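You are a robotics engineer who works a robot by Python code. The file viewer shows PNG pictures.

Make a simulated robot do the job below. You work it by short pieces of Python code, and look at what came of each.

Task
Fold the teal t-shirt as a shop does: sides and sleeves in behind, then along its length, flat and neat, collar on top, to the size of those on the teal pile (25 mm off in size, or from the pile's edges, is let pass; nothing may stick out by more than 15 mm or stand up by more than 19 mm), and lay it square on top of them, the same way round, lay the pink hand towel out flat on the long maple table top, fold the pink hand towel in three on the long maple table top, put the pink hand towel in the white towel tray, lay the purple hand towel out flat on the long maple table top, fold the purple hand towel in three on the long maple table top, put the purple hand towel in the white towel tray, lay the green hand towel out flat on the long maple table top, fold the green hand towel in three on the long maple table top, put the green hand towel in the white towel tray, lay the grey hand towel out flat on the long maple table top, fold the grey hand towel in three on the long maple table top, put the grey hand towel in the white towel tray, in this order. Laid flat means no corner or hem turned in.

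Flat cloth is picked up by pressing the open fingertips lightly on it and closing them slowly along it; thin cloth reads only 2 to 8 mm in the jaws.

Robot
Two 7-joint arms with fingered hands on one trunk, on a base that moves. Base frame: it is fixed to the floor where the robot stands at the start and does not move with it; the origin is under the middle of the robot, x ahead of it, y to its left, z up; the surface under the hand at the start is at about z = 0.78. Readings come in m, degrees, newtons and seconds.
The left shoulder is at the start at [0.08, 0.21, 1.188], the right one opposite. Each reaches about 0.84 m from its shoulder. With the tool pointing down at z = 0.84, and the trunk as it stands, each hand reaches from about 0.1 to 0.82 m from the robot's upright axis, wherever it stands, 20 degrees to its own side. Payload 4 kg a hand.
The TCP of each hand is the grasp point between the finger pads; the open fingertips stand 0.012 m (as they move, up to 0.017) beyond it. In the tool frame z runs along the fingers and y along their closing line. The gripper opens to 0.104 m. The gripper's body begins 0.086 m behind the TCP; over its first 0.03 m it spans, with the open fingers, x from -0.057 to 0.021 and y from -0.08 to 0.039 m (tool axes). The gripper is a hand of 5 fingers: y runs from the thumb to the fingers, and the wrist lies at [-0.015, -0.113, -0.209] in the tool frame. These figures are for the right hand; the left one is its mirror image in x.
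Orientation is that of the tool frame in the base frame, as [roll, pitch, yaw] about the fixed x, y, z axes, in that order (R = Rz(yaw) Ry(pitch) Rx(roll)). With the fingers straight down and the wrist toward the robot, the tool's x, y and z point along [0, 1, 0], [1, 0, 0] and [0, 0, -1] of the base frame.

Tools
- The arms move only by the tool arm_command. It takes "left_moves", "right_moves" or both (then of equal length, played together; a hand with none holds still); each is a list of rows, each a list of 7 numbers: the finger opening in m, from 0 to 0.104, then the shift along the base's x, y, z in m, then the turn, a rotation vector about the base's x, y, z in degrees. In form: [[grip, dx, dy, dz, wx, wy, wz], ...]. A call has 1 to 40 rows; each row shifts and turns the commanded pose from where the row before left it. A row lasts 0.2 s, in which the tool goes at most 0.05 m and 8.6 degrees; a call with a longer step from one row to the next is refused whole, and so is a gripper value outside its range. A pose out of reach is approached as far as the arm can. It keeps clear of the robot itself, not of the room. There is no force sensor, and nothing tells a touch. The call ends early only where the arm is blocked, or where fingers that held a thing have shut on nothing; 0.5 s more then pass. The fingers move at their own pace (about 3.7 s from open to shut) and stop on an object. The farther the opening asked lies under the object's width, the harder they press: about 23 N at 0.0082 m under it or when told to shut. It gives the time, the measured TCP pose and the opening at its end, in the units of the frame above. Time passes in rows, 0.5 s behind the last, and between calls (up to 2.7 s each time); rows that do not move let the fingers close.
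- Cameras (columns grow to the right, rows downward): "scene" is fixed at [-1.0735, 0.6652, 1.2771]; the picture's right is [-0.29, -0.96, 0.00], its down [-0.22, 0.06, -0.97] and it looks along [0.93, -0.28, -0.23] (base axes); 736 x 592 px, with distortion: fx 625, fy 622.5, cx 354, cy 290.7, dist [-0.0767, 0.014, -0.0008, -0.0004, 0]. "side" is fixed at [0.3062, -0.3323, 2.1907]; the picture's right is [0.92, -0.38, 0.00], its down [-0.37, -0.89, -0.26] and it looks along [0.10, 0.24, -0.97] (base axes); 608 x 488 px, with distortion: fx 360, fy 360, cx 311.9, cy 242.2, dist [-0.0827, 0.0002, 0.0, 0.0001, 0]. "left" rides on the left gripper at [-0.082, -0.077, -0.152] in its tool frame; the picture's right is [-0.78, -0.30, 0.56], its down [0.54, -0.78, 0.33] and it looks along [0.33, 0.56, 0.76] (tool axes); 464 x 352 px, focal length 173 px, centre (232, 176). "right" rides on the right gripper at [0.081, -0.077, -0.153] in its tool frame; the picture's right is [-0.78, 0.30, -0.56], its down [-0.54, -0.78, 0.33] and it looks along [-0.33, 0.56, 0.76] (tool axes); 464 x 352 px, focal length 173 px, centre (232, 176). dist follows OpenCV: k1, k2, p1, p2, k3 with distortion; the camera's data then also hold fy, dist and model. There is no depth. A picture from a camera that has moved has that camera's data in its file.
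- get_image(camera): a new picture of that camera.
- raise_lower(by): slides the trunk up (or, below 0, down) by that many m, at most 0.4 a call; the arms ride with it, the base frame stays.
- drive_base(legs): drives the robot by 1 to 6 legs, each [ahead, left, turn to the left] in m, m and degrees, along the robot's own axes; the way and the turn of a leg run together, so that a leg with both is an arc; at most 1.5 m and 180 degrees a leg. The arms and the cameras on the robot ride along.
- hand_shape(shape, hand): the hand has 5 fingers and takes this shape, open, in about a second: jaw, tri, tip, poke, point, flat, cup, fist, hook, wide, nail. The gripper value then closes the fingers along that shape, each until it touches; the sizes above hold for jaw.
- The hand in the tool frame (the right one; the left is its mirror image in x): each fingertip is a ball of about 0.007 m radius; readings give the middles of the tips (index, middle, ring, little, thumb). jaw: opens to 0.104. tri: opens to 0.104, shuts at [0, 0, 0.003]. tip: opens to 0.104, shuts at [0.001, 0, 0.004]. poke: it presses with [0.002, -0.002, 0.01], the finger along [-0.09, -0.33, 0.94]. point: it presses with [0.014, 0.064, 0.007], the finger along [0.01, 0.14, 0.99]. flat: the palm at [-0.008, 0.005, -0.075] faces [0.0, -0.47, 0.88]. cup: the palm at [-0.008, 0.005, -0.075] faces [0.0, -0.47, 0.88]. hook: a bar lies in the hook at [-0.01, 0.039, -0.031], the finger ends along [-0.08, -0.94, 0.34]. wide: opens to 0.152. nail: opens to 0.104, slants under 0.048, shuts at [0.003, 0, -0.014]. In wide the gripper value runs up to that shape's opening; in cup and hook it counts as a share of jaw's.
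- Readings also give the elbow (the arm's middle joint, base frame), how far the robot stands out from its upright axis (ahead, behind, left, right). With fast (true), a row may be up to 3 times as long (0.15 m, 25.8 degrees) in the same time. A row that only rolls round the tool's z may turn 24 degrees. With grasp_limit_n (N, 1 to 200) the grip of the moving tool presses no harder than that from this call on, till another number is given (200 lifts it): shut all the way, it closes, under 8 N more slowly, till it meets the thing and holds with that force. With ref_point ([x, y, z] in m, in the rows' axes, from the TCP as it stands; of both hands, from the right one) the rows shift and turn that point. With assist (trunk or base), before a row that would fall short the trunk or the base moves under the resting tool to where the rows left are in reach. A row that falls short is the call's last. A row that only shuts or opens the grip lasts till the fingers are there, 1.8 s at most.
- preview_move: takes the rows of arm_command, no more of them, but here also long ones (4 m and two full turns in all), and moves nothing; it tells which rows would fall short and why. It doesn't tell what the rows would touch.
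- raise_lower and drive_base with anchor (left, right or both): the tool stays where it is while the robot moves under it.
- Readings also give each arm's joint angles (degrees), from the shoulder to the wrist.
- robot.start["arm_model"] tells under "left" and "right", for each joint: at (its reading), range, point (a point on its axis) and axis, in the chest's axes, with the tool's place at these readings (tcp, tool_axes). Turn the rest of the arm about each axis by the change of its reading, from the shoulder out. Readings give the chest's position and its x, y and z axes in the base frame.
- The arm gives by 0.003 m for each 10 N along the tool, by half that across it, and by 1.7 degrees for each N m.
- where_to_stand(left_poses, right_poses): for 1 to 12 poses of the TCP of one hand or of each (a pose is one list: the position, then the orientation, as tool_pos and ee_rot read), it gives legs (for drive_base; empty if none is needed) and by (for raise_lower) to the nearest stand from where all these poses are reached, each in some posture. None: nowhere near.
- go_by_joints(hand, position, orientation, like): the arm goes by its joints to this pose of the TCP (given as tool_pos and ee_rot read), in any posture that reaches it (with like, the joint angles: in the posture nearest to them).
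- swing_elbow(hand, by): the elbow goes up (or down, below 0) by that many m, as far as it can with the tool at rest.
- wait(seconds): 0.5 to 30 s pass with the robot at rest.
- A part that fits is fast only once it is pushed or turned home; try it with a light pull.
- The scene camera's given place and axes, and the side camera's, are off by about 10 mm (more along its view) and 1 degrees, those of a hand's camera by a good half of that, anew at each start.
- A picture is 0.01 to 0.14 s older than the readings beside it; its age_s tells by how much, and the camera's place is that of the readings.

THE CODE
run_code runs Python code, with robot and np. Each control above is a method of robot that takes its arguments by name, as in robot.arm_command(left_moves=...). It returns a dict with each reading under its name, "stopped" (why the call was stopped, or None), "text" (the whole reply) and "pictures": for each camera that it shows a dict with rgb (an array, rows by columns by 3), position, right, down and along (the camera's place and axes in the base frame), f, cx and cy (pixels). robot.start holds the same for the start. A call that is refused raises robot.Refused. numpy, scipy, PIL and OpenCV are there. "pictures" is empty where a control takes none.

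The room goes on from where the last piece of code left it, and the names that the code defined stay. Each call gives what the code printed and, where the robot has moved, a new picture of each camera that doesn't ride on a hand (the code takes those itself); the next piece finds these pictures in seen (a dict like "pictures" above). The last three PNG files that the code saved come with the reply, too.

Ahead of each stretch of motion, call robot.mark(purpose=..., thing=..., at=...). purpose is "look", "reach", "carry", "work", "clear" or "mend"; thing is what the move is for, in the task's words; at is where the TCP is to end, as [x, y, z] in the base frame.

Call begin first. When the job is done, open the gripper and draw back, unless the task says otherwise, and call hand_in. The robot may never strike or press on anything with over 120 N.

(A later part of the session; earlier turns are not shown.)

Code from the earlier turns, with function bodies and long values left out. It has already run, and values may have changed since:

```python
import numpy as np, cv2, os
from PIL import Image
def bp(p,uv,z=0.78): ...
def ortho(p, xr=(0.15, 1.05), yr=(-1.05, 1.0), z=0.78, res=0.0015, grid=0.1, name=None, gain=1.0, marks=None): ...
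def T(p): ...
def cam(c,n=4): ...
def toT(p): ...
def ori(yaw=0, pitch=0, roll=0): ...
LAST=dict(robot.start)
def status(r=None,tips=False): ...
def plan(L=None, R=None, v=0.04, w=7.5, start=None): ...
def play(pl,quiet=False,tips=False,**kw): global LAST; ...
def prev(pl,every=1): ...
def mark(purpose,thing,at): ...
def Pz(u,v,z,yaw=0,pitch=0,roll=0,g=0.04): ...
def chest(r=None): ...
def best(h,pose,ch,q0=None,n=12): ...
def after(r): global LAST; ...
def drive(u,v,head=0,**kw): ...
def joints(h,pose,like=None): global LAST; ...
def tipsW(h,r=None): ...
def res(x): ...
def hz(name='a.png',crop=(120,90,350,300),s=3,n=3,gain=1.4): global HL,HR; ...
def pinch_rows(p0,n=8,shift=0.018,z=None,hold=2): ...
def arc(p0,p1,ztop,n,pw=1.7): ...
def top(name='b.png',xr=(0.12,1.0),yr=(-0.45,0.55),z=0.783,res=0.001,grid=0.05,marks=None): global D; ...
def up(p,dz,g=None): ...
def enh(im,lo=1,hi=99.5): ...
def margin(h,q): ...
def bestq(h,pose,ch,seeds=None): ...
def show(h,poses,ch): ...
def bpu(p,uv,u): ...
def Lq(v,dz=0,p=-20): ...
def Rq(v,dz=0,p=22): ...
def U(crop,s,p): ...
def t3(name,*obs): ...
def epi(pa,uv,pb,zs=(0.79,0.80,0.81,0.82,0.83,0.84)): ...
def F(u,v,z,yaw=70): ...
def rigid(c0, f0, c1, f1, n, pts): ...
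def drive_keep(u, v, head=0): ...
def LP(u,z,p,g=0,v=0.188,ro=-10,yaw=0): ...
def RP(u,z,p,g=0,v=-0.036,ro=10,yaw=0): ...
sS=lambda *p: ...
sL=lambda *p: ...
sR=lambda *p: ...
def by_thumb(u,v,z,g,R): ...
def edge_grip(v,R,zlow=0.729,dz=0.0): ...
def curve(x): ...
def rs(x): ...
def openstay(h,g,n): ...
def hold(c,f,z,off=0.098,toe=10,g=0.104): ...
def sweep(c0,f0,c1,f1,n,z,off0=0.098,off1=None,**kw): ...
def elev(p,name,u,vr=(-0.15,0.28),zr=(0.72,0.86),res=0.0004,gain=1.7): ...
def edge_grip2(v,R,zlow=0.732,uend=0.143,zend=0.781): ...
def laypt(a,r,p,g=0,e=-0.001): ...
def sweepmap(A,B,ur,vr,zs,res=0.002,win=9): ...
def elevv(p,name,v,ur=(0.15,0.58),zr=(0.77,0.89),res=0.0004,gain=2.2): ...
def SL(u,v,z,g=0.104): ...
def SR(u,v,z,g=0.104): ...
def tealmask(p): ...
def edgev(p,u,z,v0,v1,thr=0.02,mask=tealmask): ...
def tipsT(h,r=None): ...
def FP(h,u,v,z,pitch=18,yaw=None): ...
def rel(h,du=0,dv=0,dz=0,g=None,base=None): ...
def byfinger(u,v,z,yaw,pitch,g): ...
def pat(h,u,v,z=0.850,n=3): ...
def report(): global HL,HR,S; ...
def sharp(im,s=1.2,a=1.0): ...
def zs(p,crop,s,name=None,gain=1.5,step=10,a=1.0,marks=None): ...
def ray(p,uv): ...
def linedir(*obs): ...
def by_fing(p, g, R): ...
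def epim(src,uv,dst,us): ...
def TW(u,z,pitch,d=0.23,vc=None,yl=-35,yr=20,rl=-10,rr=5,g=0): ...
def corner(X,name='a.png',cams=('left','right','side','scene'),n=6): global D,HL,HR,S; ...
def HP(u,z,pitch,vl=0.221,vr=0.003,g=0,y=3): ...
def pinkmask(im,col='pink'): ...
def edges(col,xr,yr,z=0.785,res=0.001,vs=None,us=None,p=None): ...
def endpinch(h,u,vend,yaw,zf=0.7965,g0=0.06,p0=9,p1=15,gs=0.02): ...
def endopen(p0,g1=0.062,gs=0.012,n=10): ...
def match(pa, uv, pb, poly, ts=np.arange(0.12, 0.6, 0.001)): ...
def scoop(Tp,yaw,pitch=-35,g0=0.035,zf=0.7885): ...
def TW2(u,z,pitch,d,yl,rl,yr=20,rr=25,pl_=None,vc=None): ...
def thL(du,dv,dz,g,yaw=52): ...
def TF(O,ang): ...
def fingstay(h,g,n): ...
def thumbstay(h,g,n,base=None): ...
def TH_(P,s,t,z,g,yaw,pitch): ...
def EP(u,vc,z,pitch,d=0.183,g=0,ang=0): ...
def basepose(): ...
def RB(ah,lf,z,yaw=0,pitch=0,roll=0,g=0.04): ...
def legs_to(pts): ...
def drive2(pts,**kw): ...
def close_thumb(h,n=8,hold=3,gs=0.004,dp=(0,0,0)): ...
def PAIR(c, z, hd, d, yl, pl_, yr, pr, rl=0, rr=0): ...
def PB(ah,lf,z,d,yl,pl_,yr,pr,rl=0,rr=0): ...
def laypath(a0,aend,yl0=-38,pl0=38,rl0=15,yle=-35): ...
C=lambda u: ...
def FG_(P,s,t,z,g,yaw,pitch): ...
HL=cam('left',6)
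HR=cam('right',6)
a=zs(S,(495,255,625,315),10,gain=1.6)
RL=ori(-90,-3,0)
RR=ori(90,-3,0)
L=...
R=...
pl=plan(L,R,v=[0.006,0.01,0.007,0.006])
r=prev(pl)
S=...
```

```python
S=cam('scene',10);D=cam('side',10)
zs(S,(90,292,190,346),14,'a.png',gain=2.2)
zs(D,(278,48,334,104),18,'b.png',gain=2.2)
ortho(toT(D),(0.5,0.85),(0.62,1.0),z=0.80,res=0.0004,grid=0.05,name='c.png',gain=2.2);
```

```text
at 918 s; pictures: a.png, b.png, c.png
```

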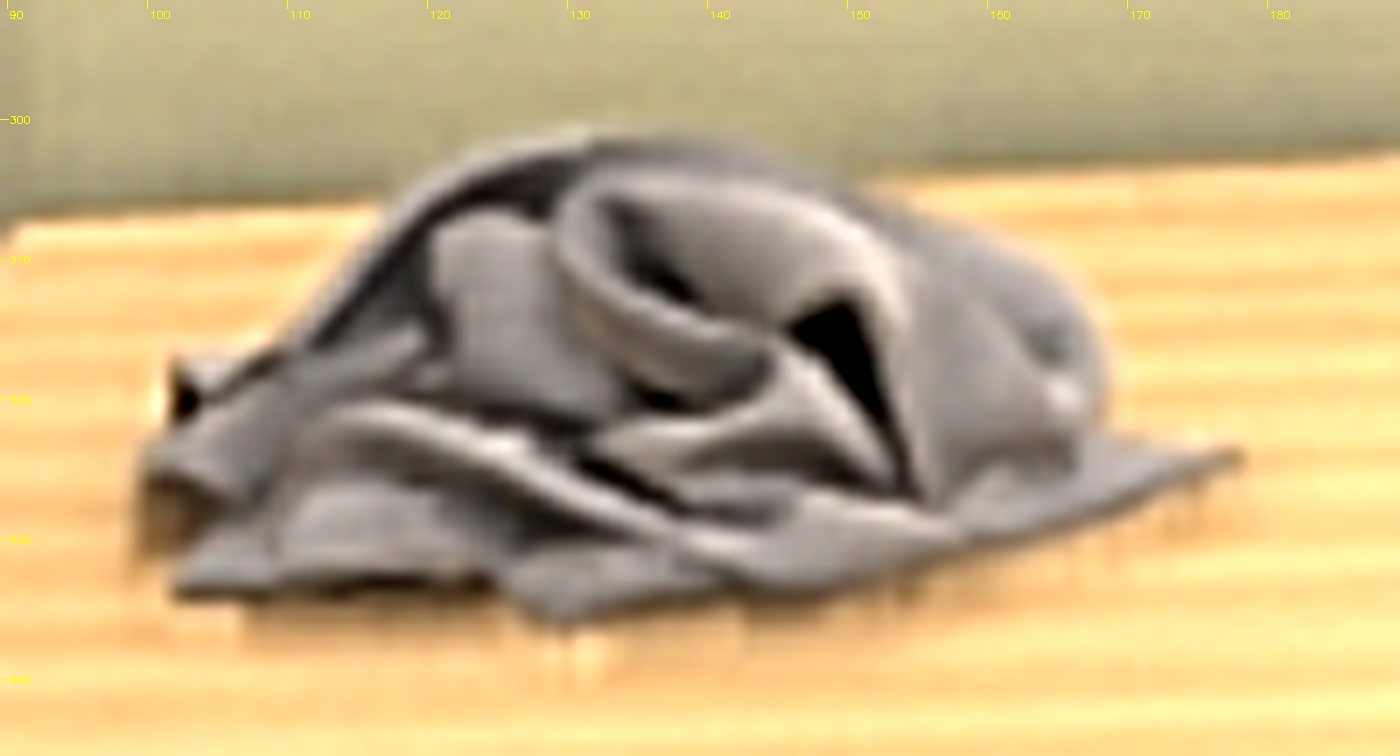

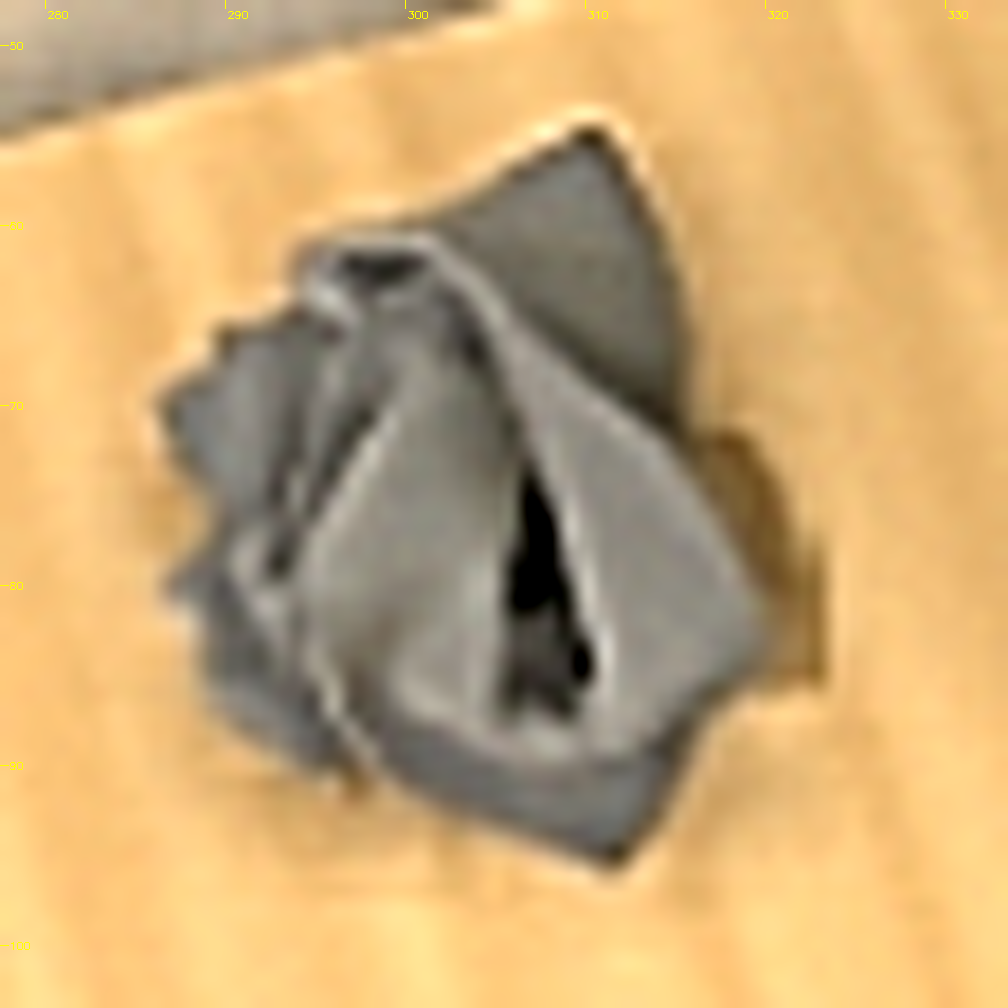

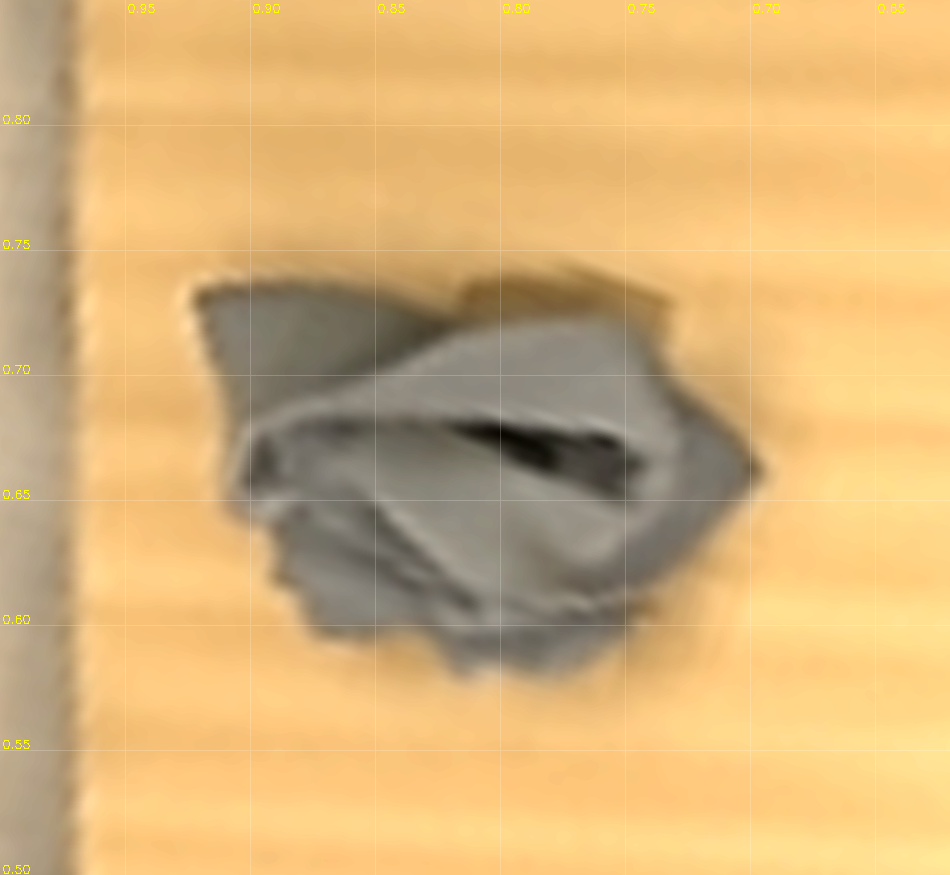

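```python
t3('A',(S,(178,324)),(D,(312,95.8)))
t3('B',(S,(102,317.5)),(D,(310.5,54.3)))
t3('C',(S,(129,335.5)),(D,(286.7,80.3)))
t3('Dd',(S,(102,334)),(D,(286.3,70)))
L=[rel('left',0,0,0.03),Pz(0.69,-0.42,0.925,-85,3,0,0.03),RB(0.56,0.09,0.95,-45,10,0,0.04),RB(0.54,0.15,0.97,-10,15,0,0.045)]
R=[rel('right',0,0,0.03),Pz(0.69,-0.645,0.925,85,8,0,0.03),RB(0.56,-0.16,0.95,45,25,0,0.04),RB(0.55,-0.10,0.97,13,20,0,0.045)]
pl=plan(L,R,v=[0.015,0.03,0.04,0.04],w=8)
r=prev(pl)
```

```text
A [0.666 0.707 0.782] [[-0.1, -0.0], [0.0, 0.1]]
B [0.734 0.925 0.796] [[-0.4, -0.3], [0.1, 0.3]]
C [0.582 0.831 0.781] [[0.1, 0.1], [-0.0, -0.1]]
Dd [0.6   0.899 0.78 ] [[2.1, 1.5], [-0.3, -1.5]]
15 rows, every 1 : every row is in reach
left fingertips at the last pose, as now bent (base frame): [[0.648, -0.363, 0.97], [0.652, -0.347, 0.971], [0.656, -0.33, 0.975], [0.658, -0.315, 0.987], [0.62, -0.35, 0.963]]
right fingertips at the last pose, as now bent (base frame): [[0.64, -0.596, 0.971], [0.643, -0.613, 0.971], [0.645, -0.63, 0.975], [0.644, -0.645, 0.987], [0.612, -0.606, 0.961]]
at 918 s; pictures: scene, side
```

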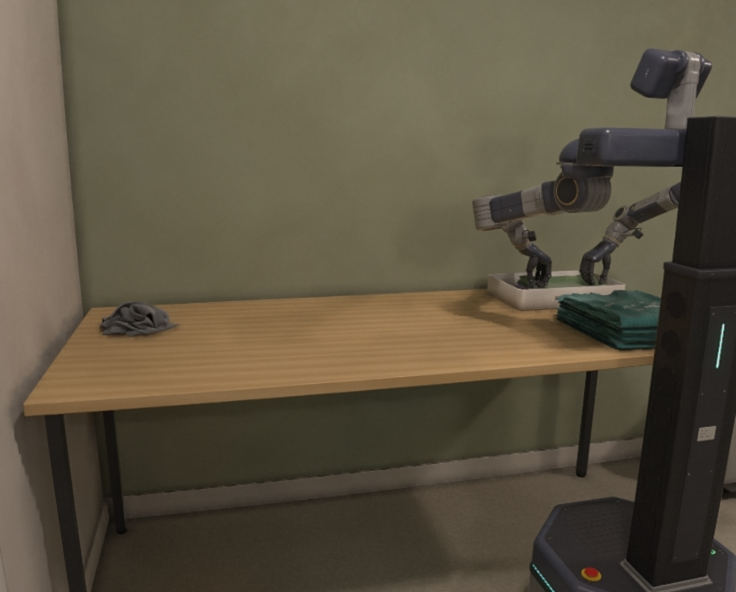

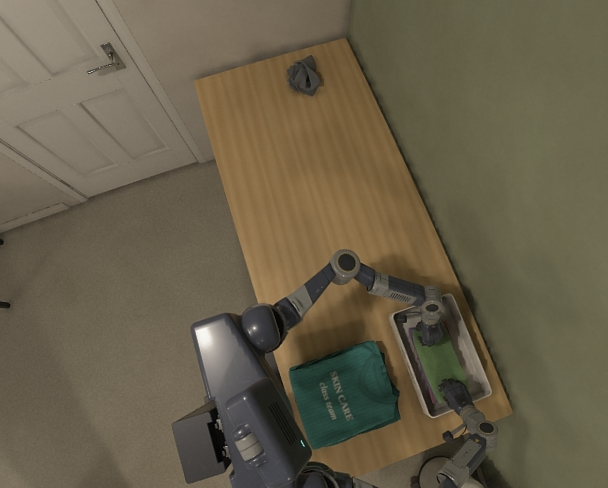

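```python
mark('clear','green hand towel',(0.66,-0.55,0.97))
play(pl)
S=cam('scene',6);Image.fromarray(zs(S,(495,255,625,315),10,gain=1.6)).save('a.png')
top('b.png',xr=(0.45,1.0),yr=(-0.85,-0.2),z=0.83,res=0.001)
hz('c.png',crop=(20,20,440,340),s=2)
print({k:v for k,v in LAST.items() if 'stand' in k or 'out' in k})
```

```text
left pos [ 0.6549 -0.3129  0.9709] err mm [-0.  -0.5  0.9] ypr [-10.3  15.1   0.2] w 0.0441 q [53, 84, -96, 113, 36, -57, 66] elb [0.36 0.   1.16]
right pos [ 0.6624 -0.5632  0.9695] err mm [-0.8 -0.7 -0.5] ypr [12.5 20.  -0. ] w 0.043 q [42, 99, -110, 112, 26, -49, 92] elb [ 0.4  -0.88  1.24]
t 922.5 base [0.0847, -0.4651, -4.0] chest z 1.189 stopped None
{"left joints allow a turn about the tool's z of": [30.0, -120.0], "right joints allow a turn about the tool's z of": [120.0, -10.0], 'stands out': [0.6, 0.27, 0.52, 0.49]}
at 922 s; pictures: scene, side, a.png, b.png, c.png
```

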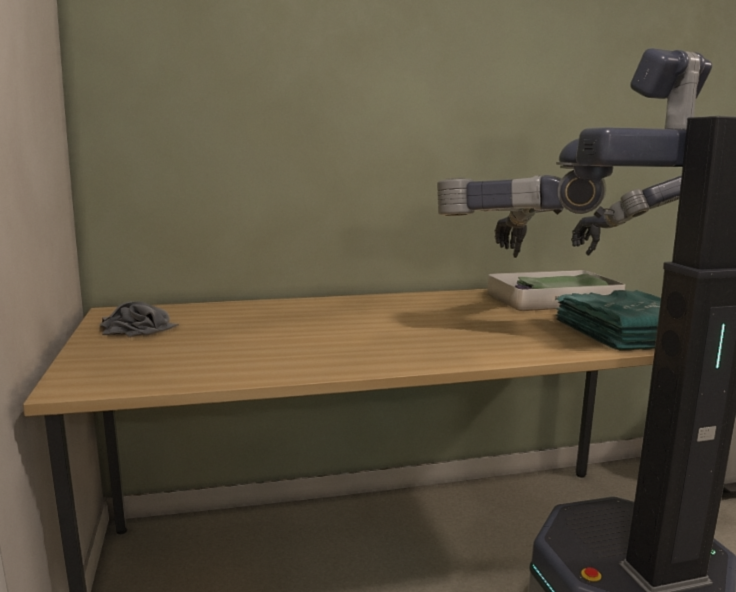

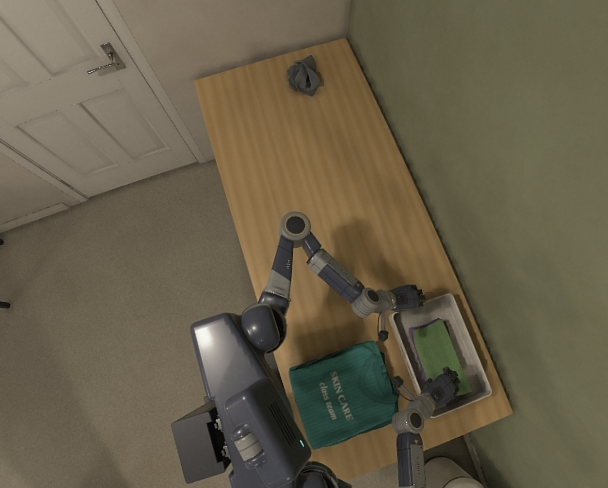

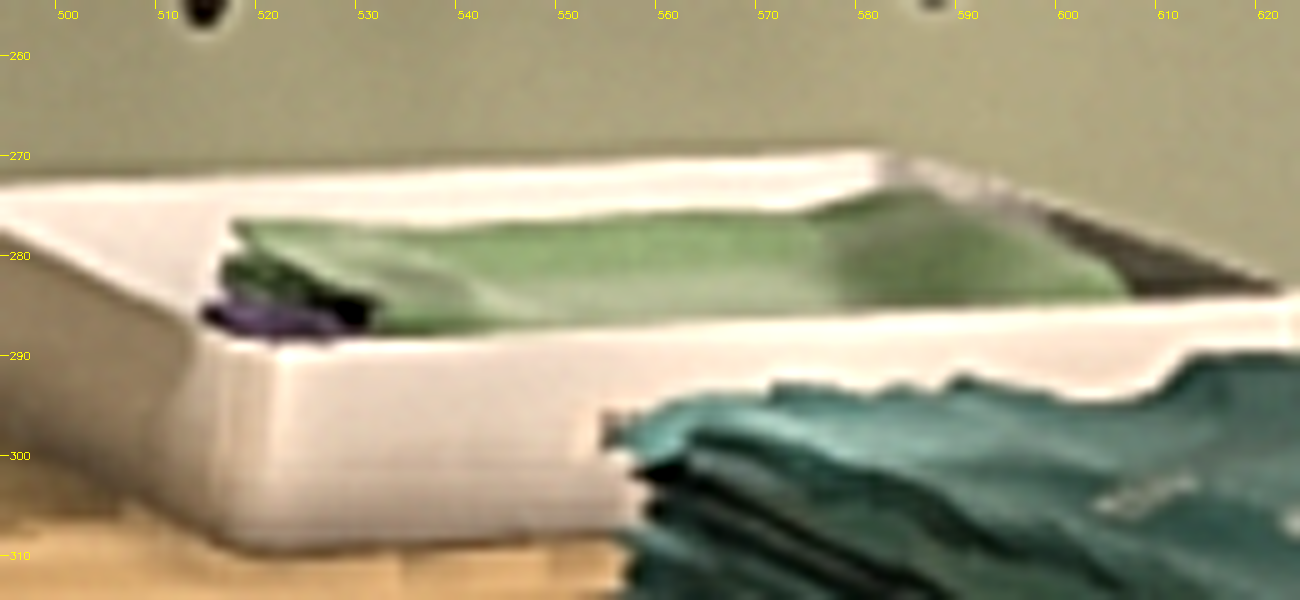

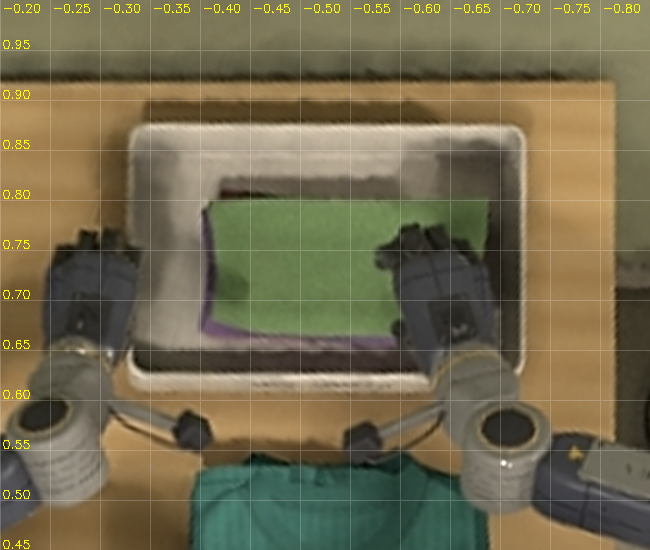

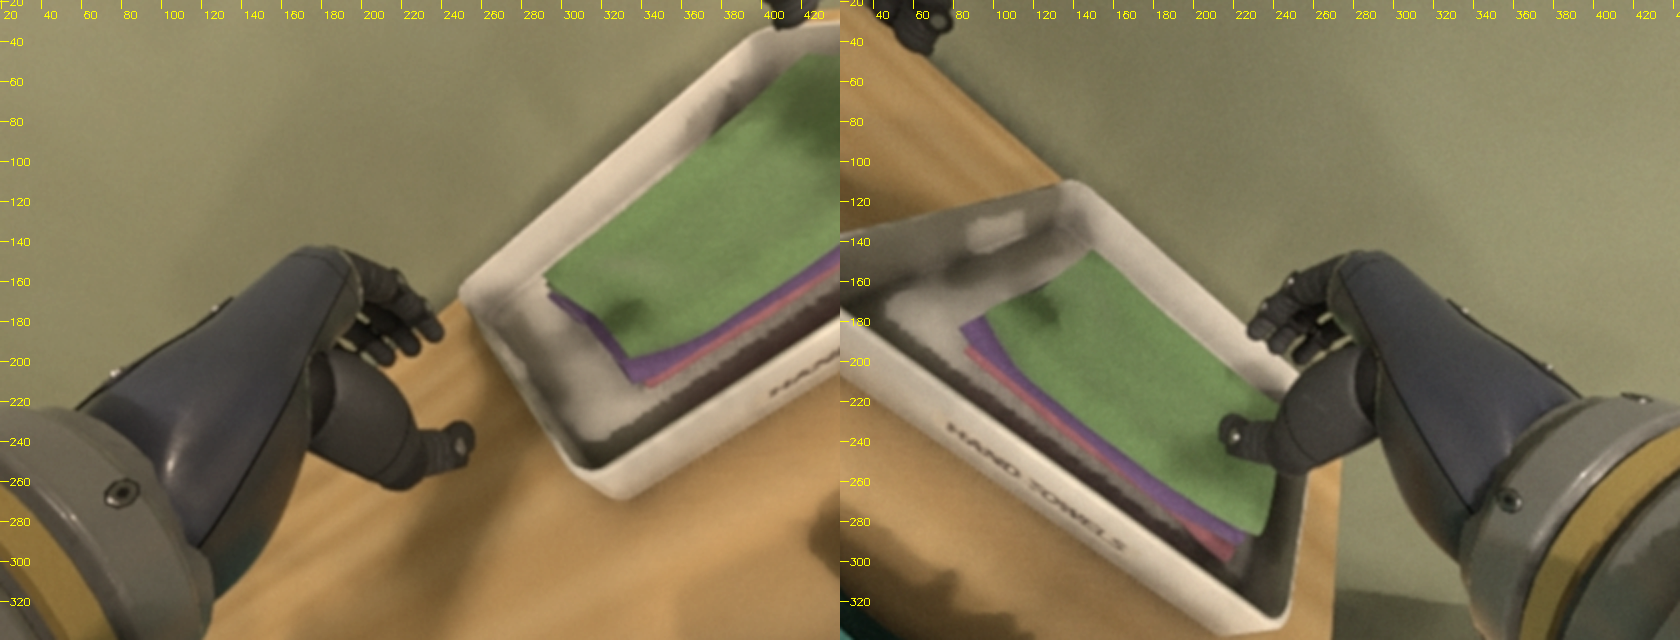

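```python
mark('reach','grey hand towel',(0.655,0.715,0.793))
r=drive2([(0.07,-0.05,0),(0.07,0.33,30)]); status()
hz('c.png',crop=(20,20,440,340),s=2,gain=1.8)
```

```text
left pos [0.4662 0.7243 0.9701] err mm [0. 0. 0.] ypr [19.9 14.9 -0.1] w 0.0441 q [54, 84, -96, 113, 36, -57, 66] elb [0.06 0.85 1.16]
right pos [0.5996 0.5117 0.9692] err mm [0. 0. 0.] ypr [43.  20.  -0.1] w 0.043 q [42, 99, -110, 112, 26, -49, 92] elb [0.53 0.1  1.24]
t 927.5 base [0.0934, 0.3211, 26.2] chest z 1.189 stopped None
(array([0.07293975, 0.3263565 ]), np.float64(29.82))
left pos [0.4662 0.7243 0.9701] err mm [0. 0. 0.] ypr [19.9 14.9 -0.1] w 0.0441 q [54, 84, -96, 113, 36, -57, 66] elb [0.06 0.85 1.16]
right pos [0.5996 0.5117 0.9692] err mm [0. 0. 0.] ypr [43.  20.  -0.1] w 0.043 q [42, 99, -110, 112, 26, -49, 92] elb [0.53 0.1  1.24]
t 927.5 base [0.0934, 0.3211, 26.2] chest z 1.189 stopped None
at 927 s; pictures: scene, side, c.png
```

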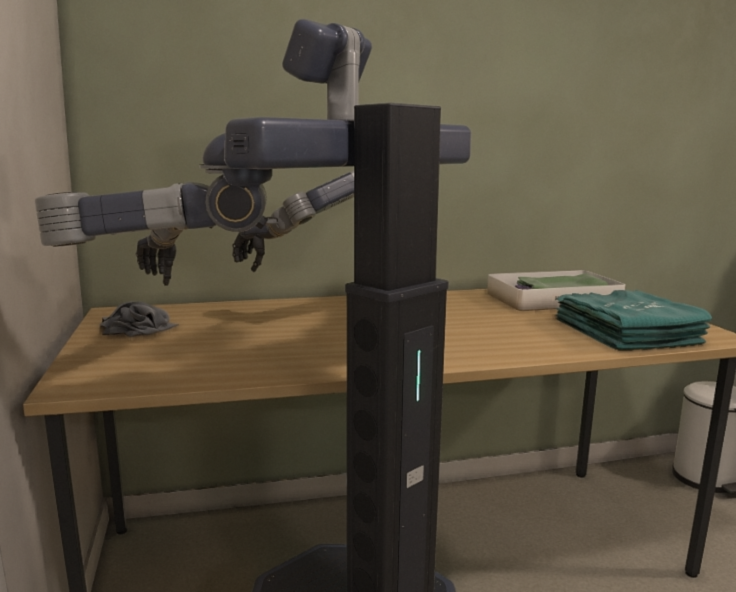

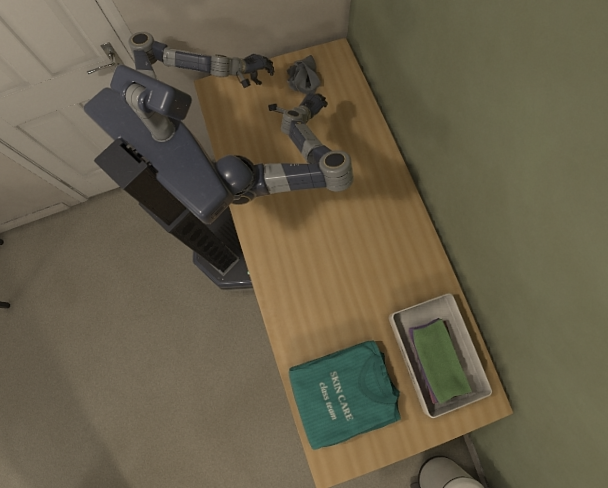

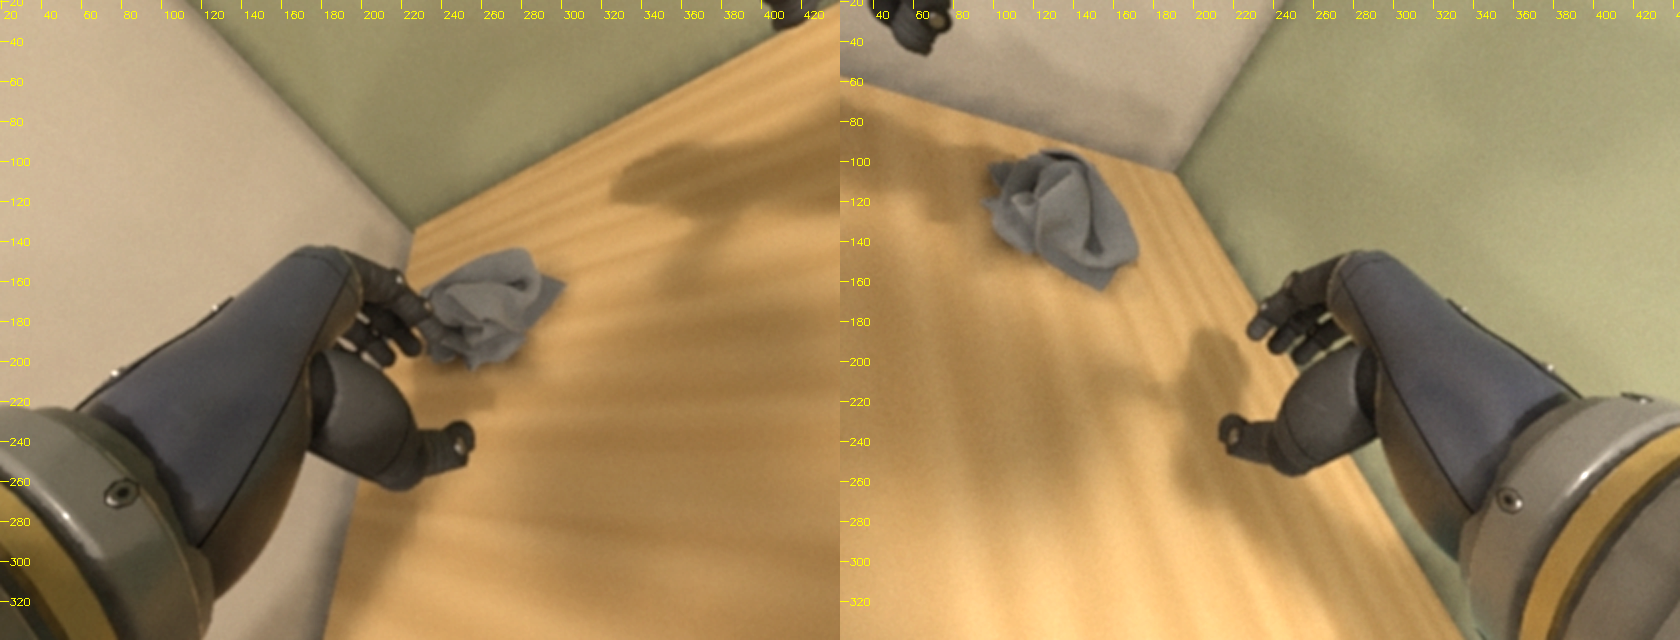

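```python
HL=cam('left',10);HR=cam('right',10)
zs(HL,(220,132,312,215),12,'a.png',gain=2.4)
zs(HR,(88,86,182,172),12,'b.png',gain=2.4)
```

```text
at 927 s; pictures: a.png, b.png
```

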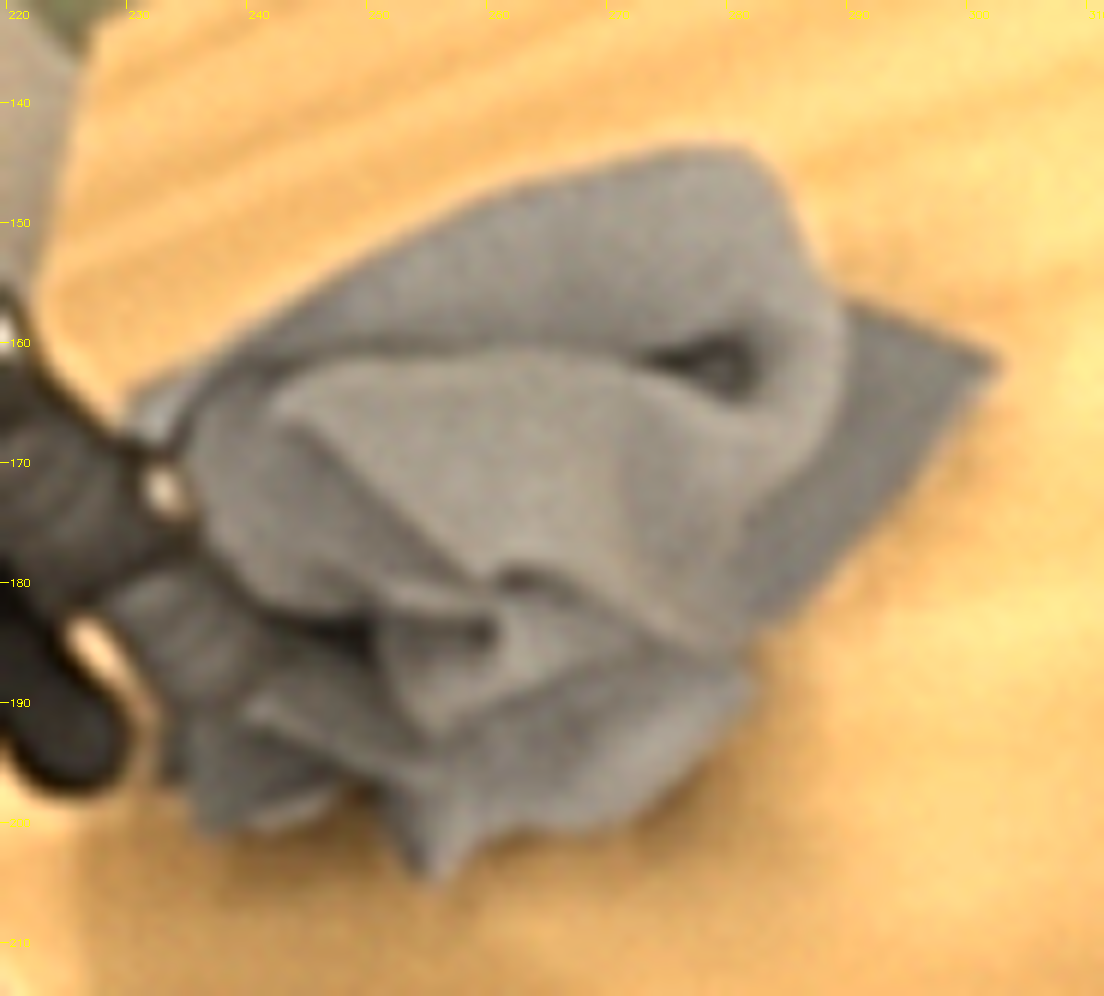

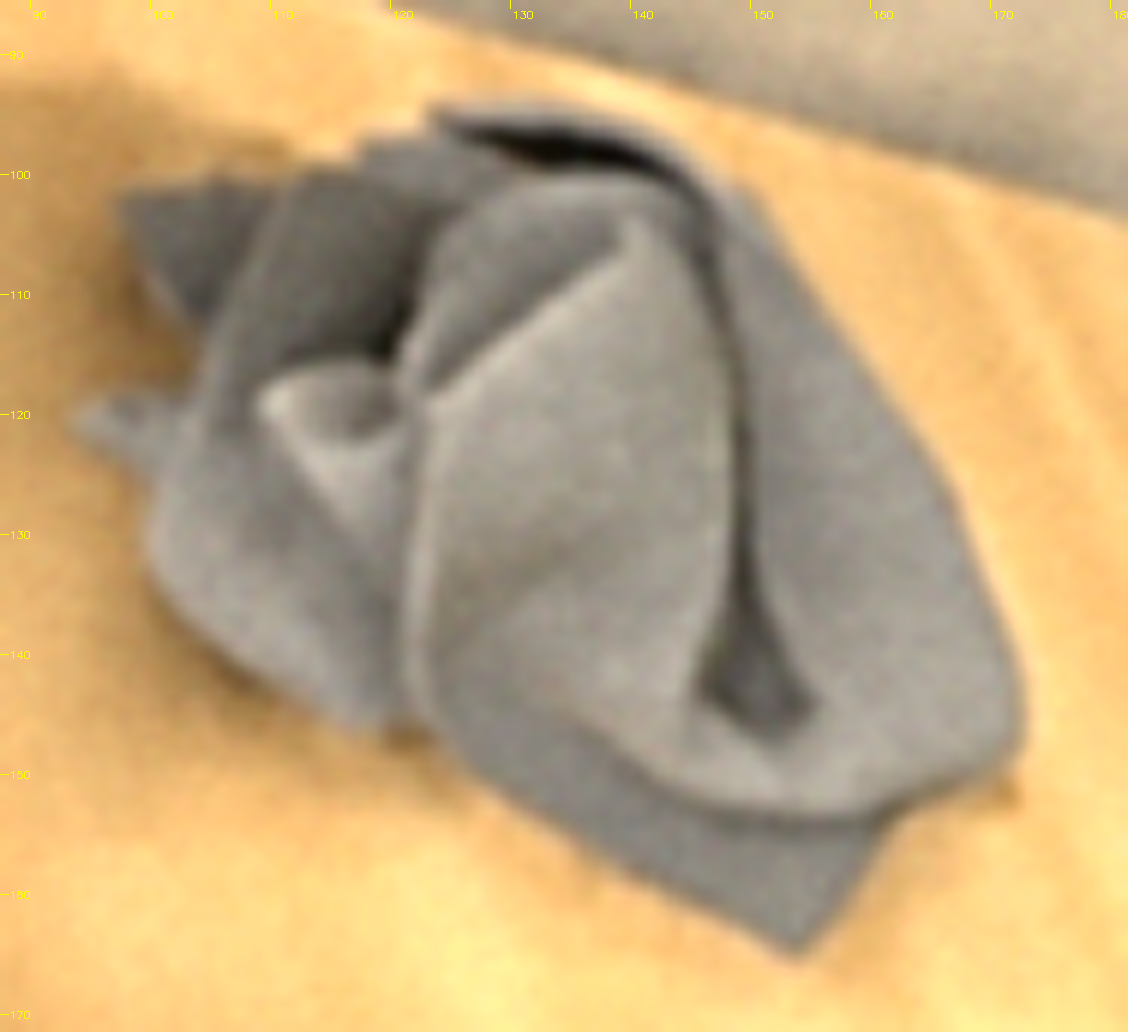

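```python
t3('A',(HL,(303,161.5)),(HR,(153.8,165.7)))
for nm,p,uv in[('A',HL,(303,161.5)),('A',HR,(153.8,165.7)),('near',HL,(284,183)),('near',HR,(127,150)),('near',HL,(293,174.5)),('near',HR,(140,159)),('far',HL,(290,156.5)),('far',HR,(162,154))]:
    print(nm,np.round(T(bp(p,uv,0.783)),4))
t3('rim1',(HL,(289,163)),(HR,(153,153.5)))
t3('rim2',(HL,(282,144)),(HR,(172.5,148)))
t3('rim3',(HL,(282,175)),(HR,(138,148)))
t3('top',(HL,(242,165)),(HR,(140,104)))
t3('C',(HL,(255.5,205)),(HR,(93.5,120.5)))
t3('D',(HL,(237,201)),(HR,(97.5,102.5)))
t3('E',(HL,(256,192.5)),(HR,(109,119)))
a=ortho(toT(HL),(0.55,0.78),(0.65,0.95),z=0.783,res=0.0004,grid=0.02,name='a.png',gain=2.2)
a=ortho(toT(HR),(0.55,0.78),(0.65,0.95),z=0.783,res=0.0004,grid=0.02,name='b.png',gain=2.2)
```

```text
A [0.665 0.707 0.781] [[0.1, 0.1], [0.1, -0.1]]
A [[0.6641 0.7069 0.783 ]]
A [[0.6634 0.7056 0.783 ]]
near [[0.6193 0.7541 0.783 ]]
near [[0.6206 0.7502 0.783 ]]
near [[0.6359 0.732  0.783 ]]
near [[0.6394 0.7253 0.783 ]]
far [[0.6923 0.7359 0.783 ]]
far [[0.6987 0.7403 0.783 ]]
rim1 [0.674 0.74  0.784] [[-0.3, -0.4], [-0.4, 0.3]]
rim2 [0.723 0.746 0.802] [[0.3, 0.4], [0.4, -0.3]]
rim3 [0.648 0.761 0.778] [[-0.2, -0.3], [-0.3, 0.2]]
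top [0.654 0.829 0.849] [[0.1, 0.2], [0.2, -0.2]]
C [0.579 0.828 0.782] [[-0.2, -0.3], [-0.4, 0.2]]
D [0.598 0.882 0.789] [[-0.1, -0.2], [-0.3, 0.2]]
E [0.599 0.815 0.804] [[-0.2, -0.4], [-0.4, 0.3]]
at 927 s; pictures: a.png, b.png
```

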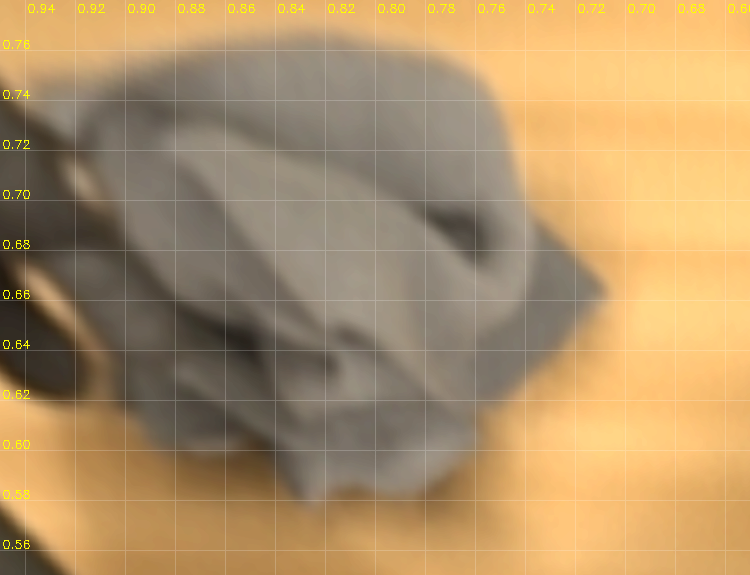

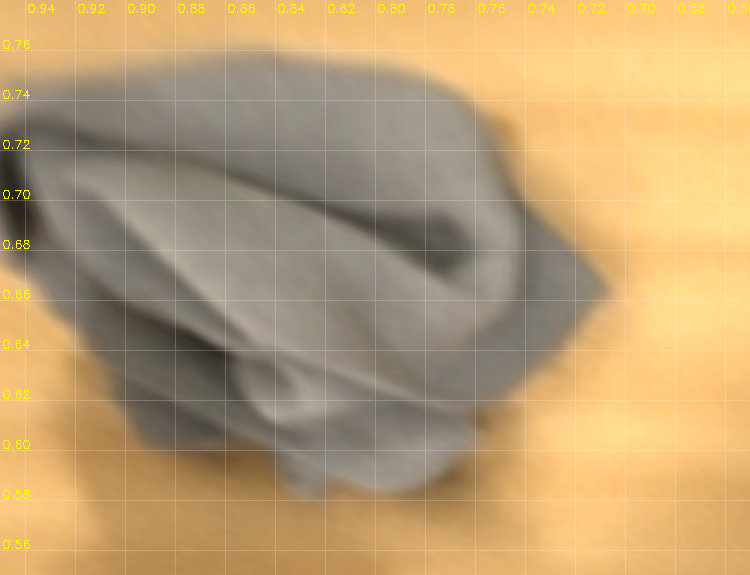

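```python
PA,stA=TF((0.664,0.7065),-46)   # s points out of the corner along the near hem; t>0 is into the cloth
G=PA(-0.0335,0.011,0.7925,0,3,0.045)
print(G[0])
L=[Pz(0.56,0.74,0.92,-15,10,0,0.045),PA(-0.036,0.008,0.865,0,5,0.045),PA(-0.0335,0.011,0.825,0,3,0.045),G]
pl=plan(L,None,v=[0.04,0.03,0.02,0.01])
r=prev(pl)
```

```text
[0.64864168 0.73823913 0.7925    ]
17 rows, every 1 : left hand would fall short: row 10, 11, 12, 13, 15, 17 (row 10: joint 4 at its end (1 is at the shoulder); short by 0.008 m and 2.0 degrees; no clear posture reaches the last pose from here; it does with the base 0.1 m ahead and 0.0 to the left; it does with the tool turned by [19.0, -23.0, 2.0] degrees about the base axes; with assist the robot looks for a place from which the rows are in reach)
left fingertips at the last pose, as now bent (base frame): [[0.709, 0.668, 0.79], [0.722, 0.679, 0.79], [0.736, 0.69, 0.794], [0.747, 0.698, 0.807], [0.676, 0.717, 0.788]]
at 927 s; pictures: scene, side
```

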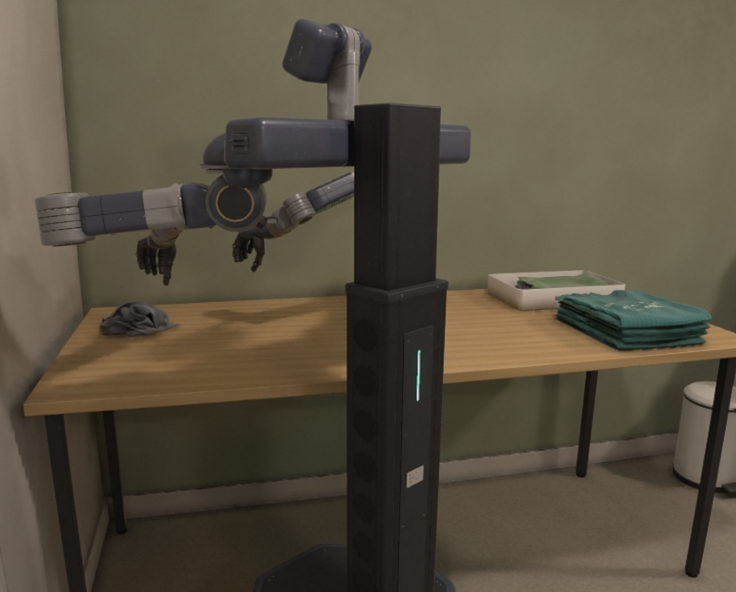

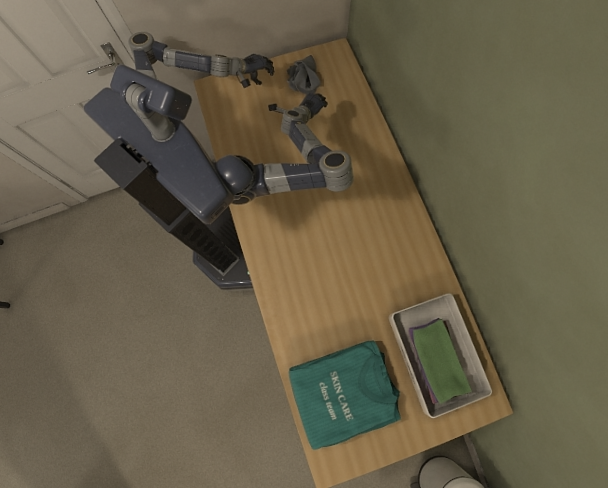

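```python
mark('reach','grey hand towel',G[0])
r=drive2([(0.095,0.33,10)]); status()
L=[Pz(0.62,0.68,0.92,-25,10,0,0.045),PA(-0.036,0.008,0.865,0,5,0.045),PA(-0.0335,0.011,0.825,0,3,0.045),G]
pl=plan(L,None,v=[0.04,0.03,0.02,0.01])
r=prev(pl)
if 'every row' in r['text']:
    play(plan(L[:3],None,v=[0.04,0.03,0.02]),tips=True)
    HL=cam('left',6);HR=cam('right',6)
    zs(HL,(150,110,330,300),5,'a.png',gain=2.2)
    ortho(toT(HL),(0.55,0.78),(0.65,0.95),z=0.783,res=0.0004,grid=0.02,name='b.png',gain=2.2)
```

```text
left pos [0.5986 0.5724 0.9703] err mm [0. 0. 0.] ypr [ 0.3 14.9 -0. ] w 0.0441 q [53, 84, -96, 113, 36, -57, 66] elb [0.25 0.83 1.16]
right pos [0.653  0.3275 0.9691] err mm [0. 0. 0.] ypr [23.3 20.   0. ] w 0.043 q [42, 99, -110, 112, 26, -49, 92] elb [ 0.46 -0.03  1.24]
t 929.4 base [0.1156, 0.3222, 6.6] chest z 1.189 stopped None
(array([0.095026  , 0.32885599]), np.float64(10.219999999999999))
left pos [0.5986 0.5724 0.9703] err mm [0. 0. 0.] ypr [ 0.3 14.9 -0. ] w 0.0441 q [53, 84, -96, 113, 36, -57, 66] elb [0.25 0.83 1.16]
right pos [0.653  0.3275 0.9691] err mm [0. 0. 0.] ypr [23.3 20.   0. ] w 0.043 q [42, 99, -110, 112, 26, -49, 92] elb [ 0.46 -0.03  1.24]
t 929.4 base [0.1156, 0.3222, 6.6] chest z 1.189 stopped None
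14 rows, every 1 : every row is in reach
left fingertips at the last pose, as now bent (base frame): [[0.709, 0.669, 0.79], [0.721, 0.68, 0.79], [0.735, 0.691, 0.794], [0.747, 0.699, 0.806], [0.675, 0.718, 0.788]]
left pos [0.6488 0.7387 0.8247] err mm [ 0.1  0.5 -0.3] ypr [-45.9   3.1  -0.1] w 0.0441 q [46, 72, -91, 44, 117, -58, -73] elb [0.28 0.8  1.1 ]
   tips [[-0.0061, 0.0297, 0.0038], [0.011, 0.0292, 0.004], [0.028, 0.0298, 0.0007], [0.0425, 0.032, -0.0121], [-0.0006, -0.03, 0.0033]] low z [0.8155 0.8153 0.8186 0.8314 0.8128]
right pos [0.6527 0.3278 0.9695] err mm [-0.3  0.3  0.4] ypr [23.4 20.  -0.1] w 0.043 q [42, 99, -111, 112, 26, -49, 92] elb [ 0.45 -0.03  1.24]
   tips [[0.0055, 0.0289, 0.0035], [-0.0111, 0.0291, 0.004], [-0.028, 0.0298, 0.0002], [-0.0433, 0.0314, -0.0122], [0.0002, -0.0302, 0.0025]] low z [0.9691 0.9687 0.9726 0.9848 0.9498]
t 932.1 base [0.1157, 0.3222, 6.6] chest z 1.1897 stopped None
at 932 s; pictures: scene, side, a.png, b.png
```

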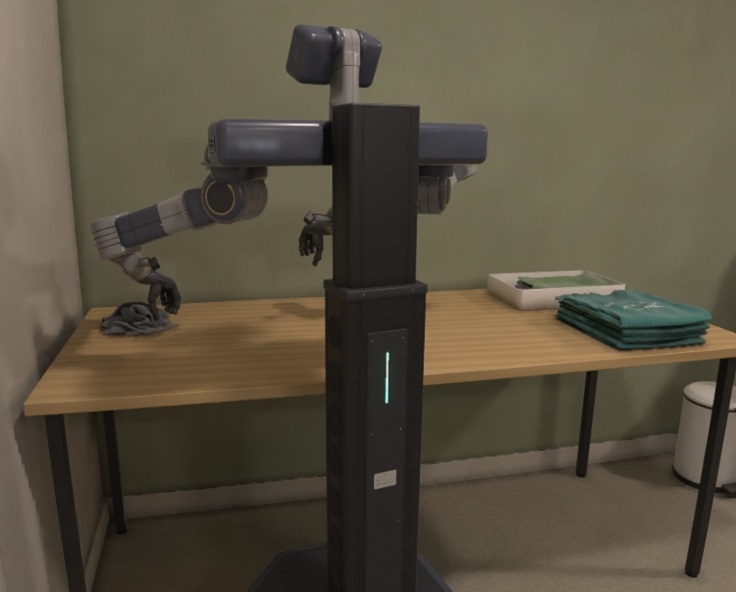

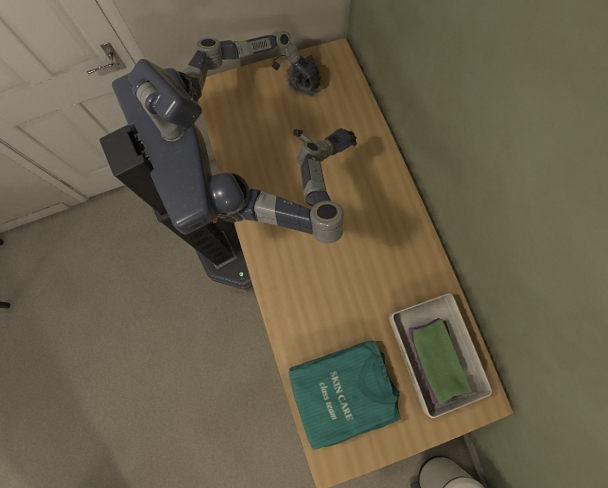

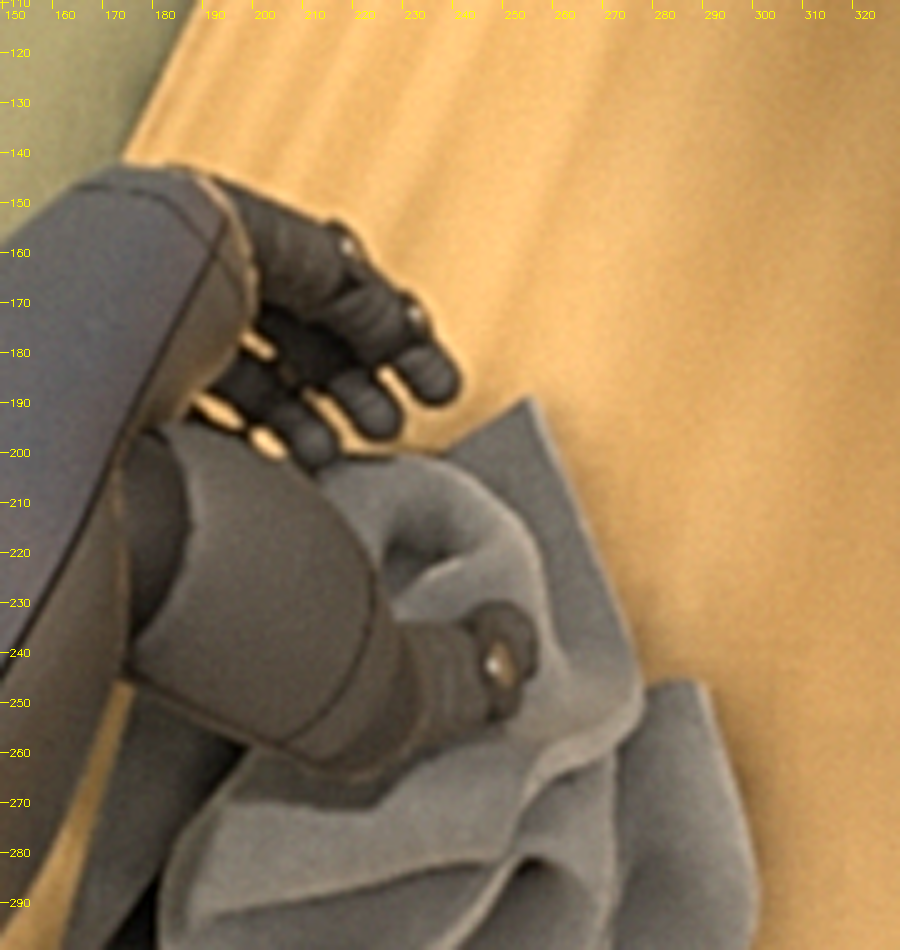

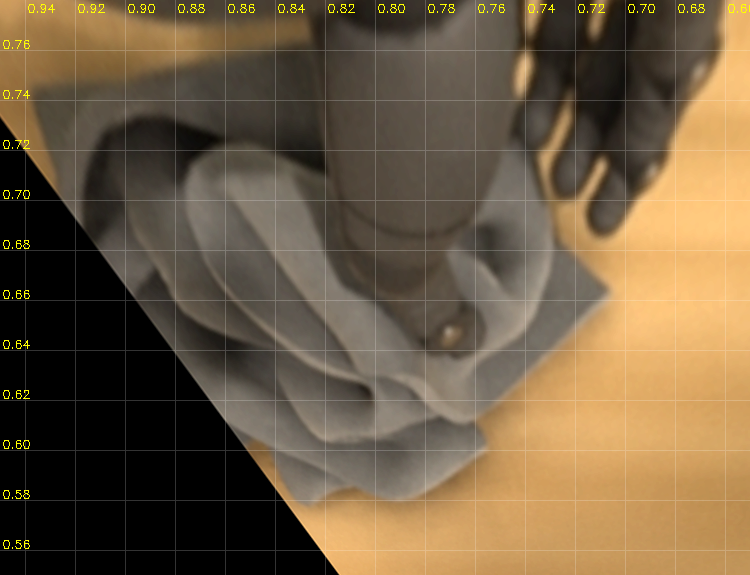

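```python
f0=PA(-0.007,0.0125,0.79)[0]
Rd=ori(-46,-4,0)
dd=np.array([-0.25,-0.97,0])
L=[by_fing(f0+[0,0,0.012],0.045,ori(-46,0,0)),by_fing(f0+[0,0,-0.0003],0.045,Rd),by_fing(f0+dd*0.07+[0,0,-0.0003],0.045,Rd)]
play(plan(L,None,v=[0.015,0.006,0.012]),tips=True)
HL=cam('left',6)
zs(HL,(150,140,330,330),5,'a.png',gain=2.2)
ortho(toT(HL),(0.55,0.78),(0.58,0.92),z=0.783,res=0.0004,grid=0.02,name='b.png',gain=2.2);
```

```text
left pos [0.6309 0.6748 0.7981] err mm [0.5 1.5 2.4] ypr [-45.7  -3.7   0.3] w 0.0441 q [46, 72, -100, 58, 108, -49, -55] elb [0.28 0.8  1.1 ]
   tips [[-0.0061, 0.0297, 0.0038], [0.011, 0.0292, 0.004], [0.0282, 0.0297, 0.001], [0.0425, 0.032, -0.0121], [-0.0006, -0.03, 0.0033]] low z [0.7854 0.7853 0.7883 0.8013 0.7897]
right pos [0.6524 0.3275 0.9696] err mm [-0.6  0.1  0.5] ypr [23.3 20.   0. ] w 0.043 q [42, 99, -111, 112, 26, -49, 92] elb [ 0.45 -0.03  1.24]
   tips [[0.0055, 0.0289, 0.0035], [-0.0111, 0.0291, 0.004], [-0.028, 0.0298, 0.0002], [-0.0433, 0.0314, -0.0122], [0.0002, -0.0302, 0.0025]] low z [0.9692 0.9688 0.9726 0.9848 0.9499]
t 934.6 base [0.1157, 0.3222, 6.6] chest z 1.189 stopped None
at 935 s; pictures: scene, side, a.png, b.png
```

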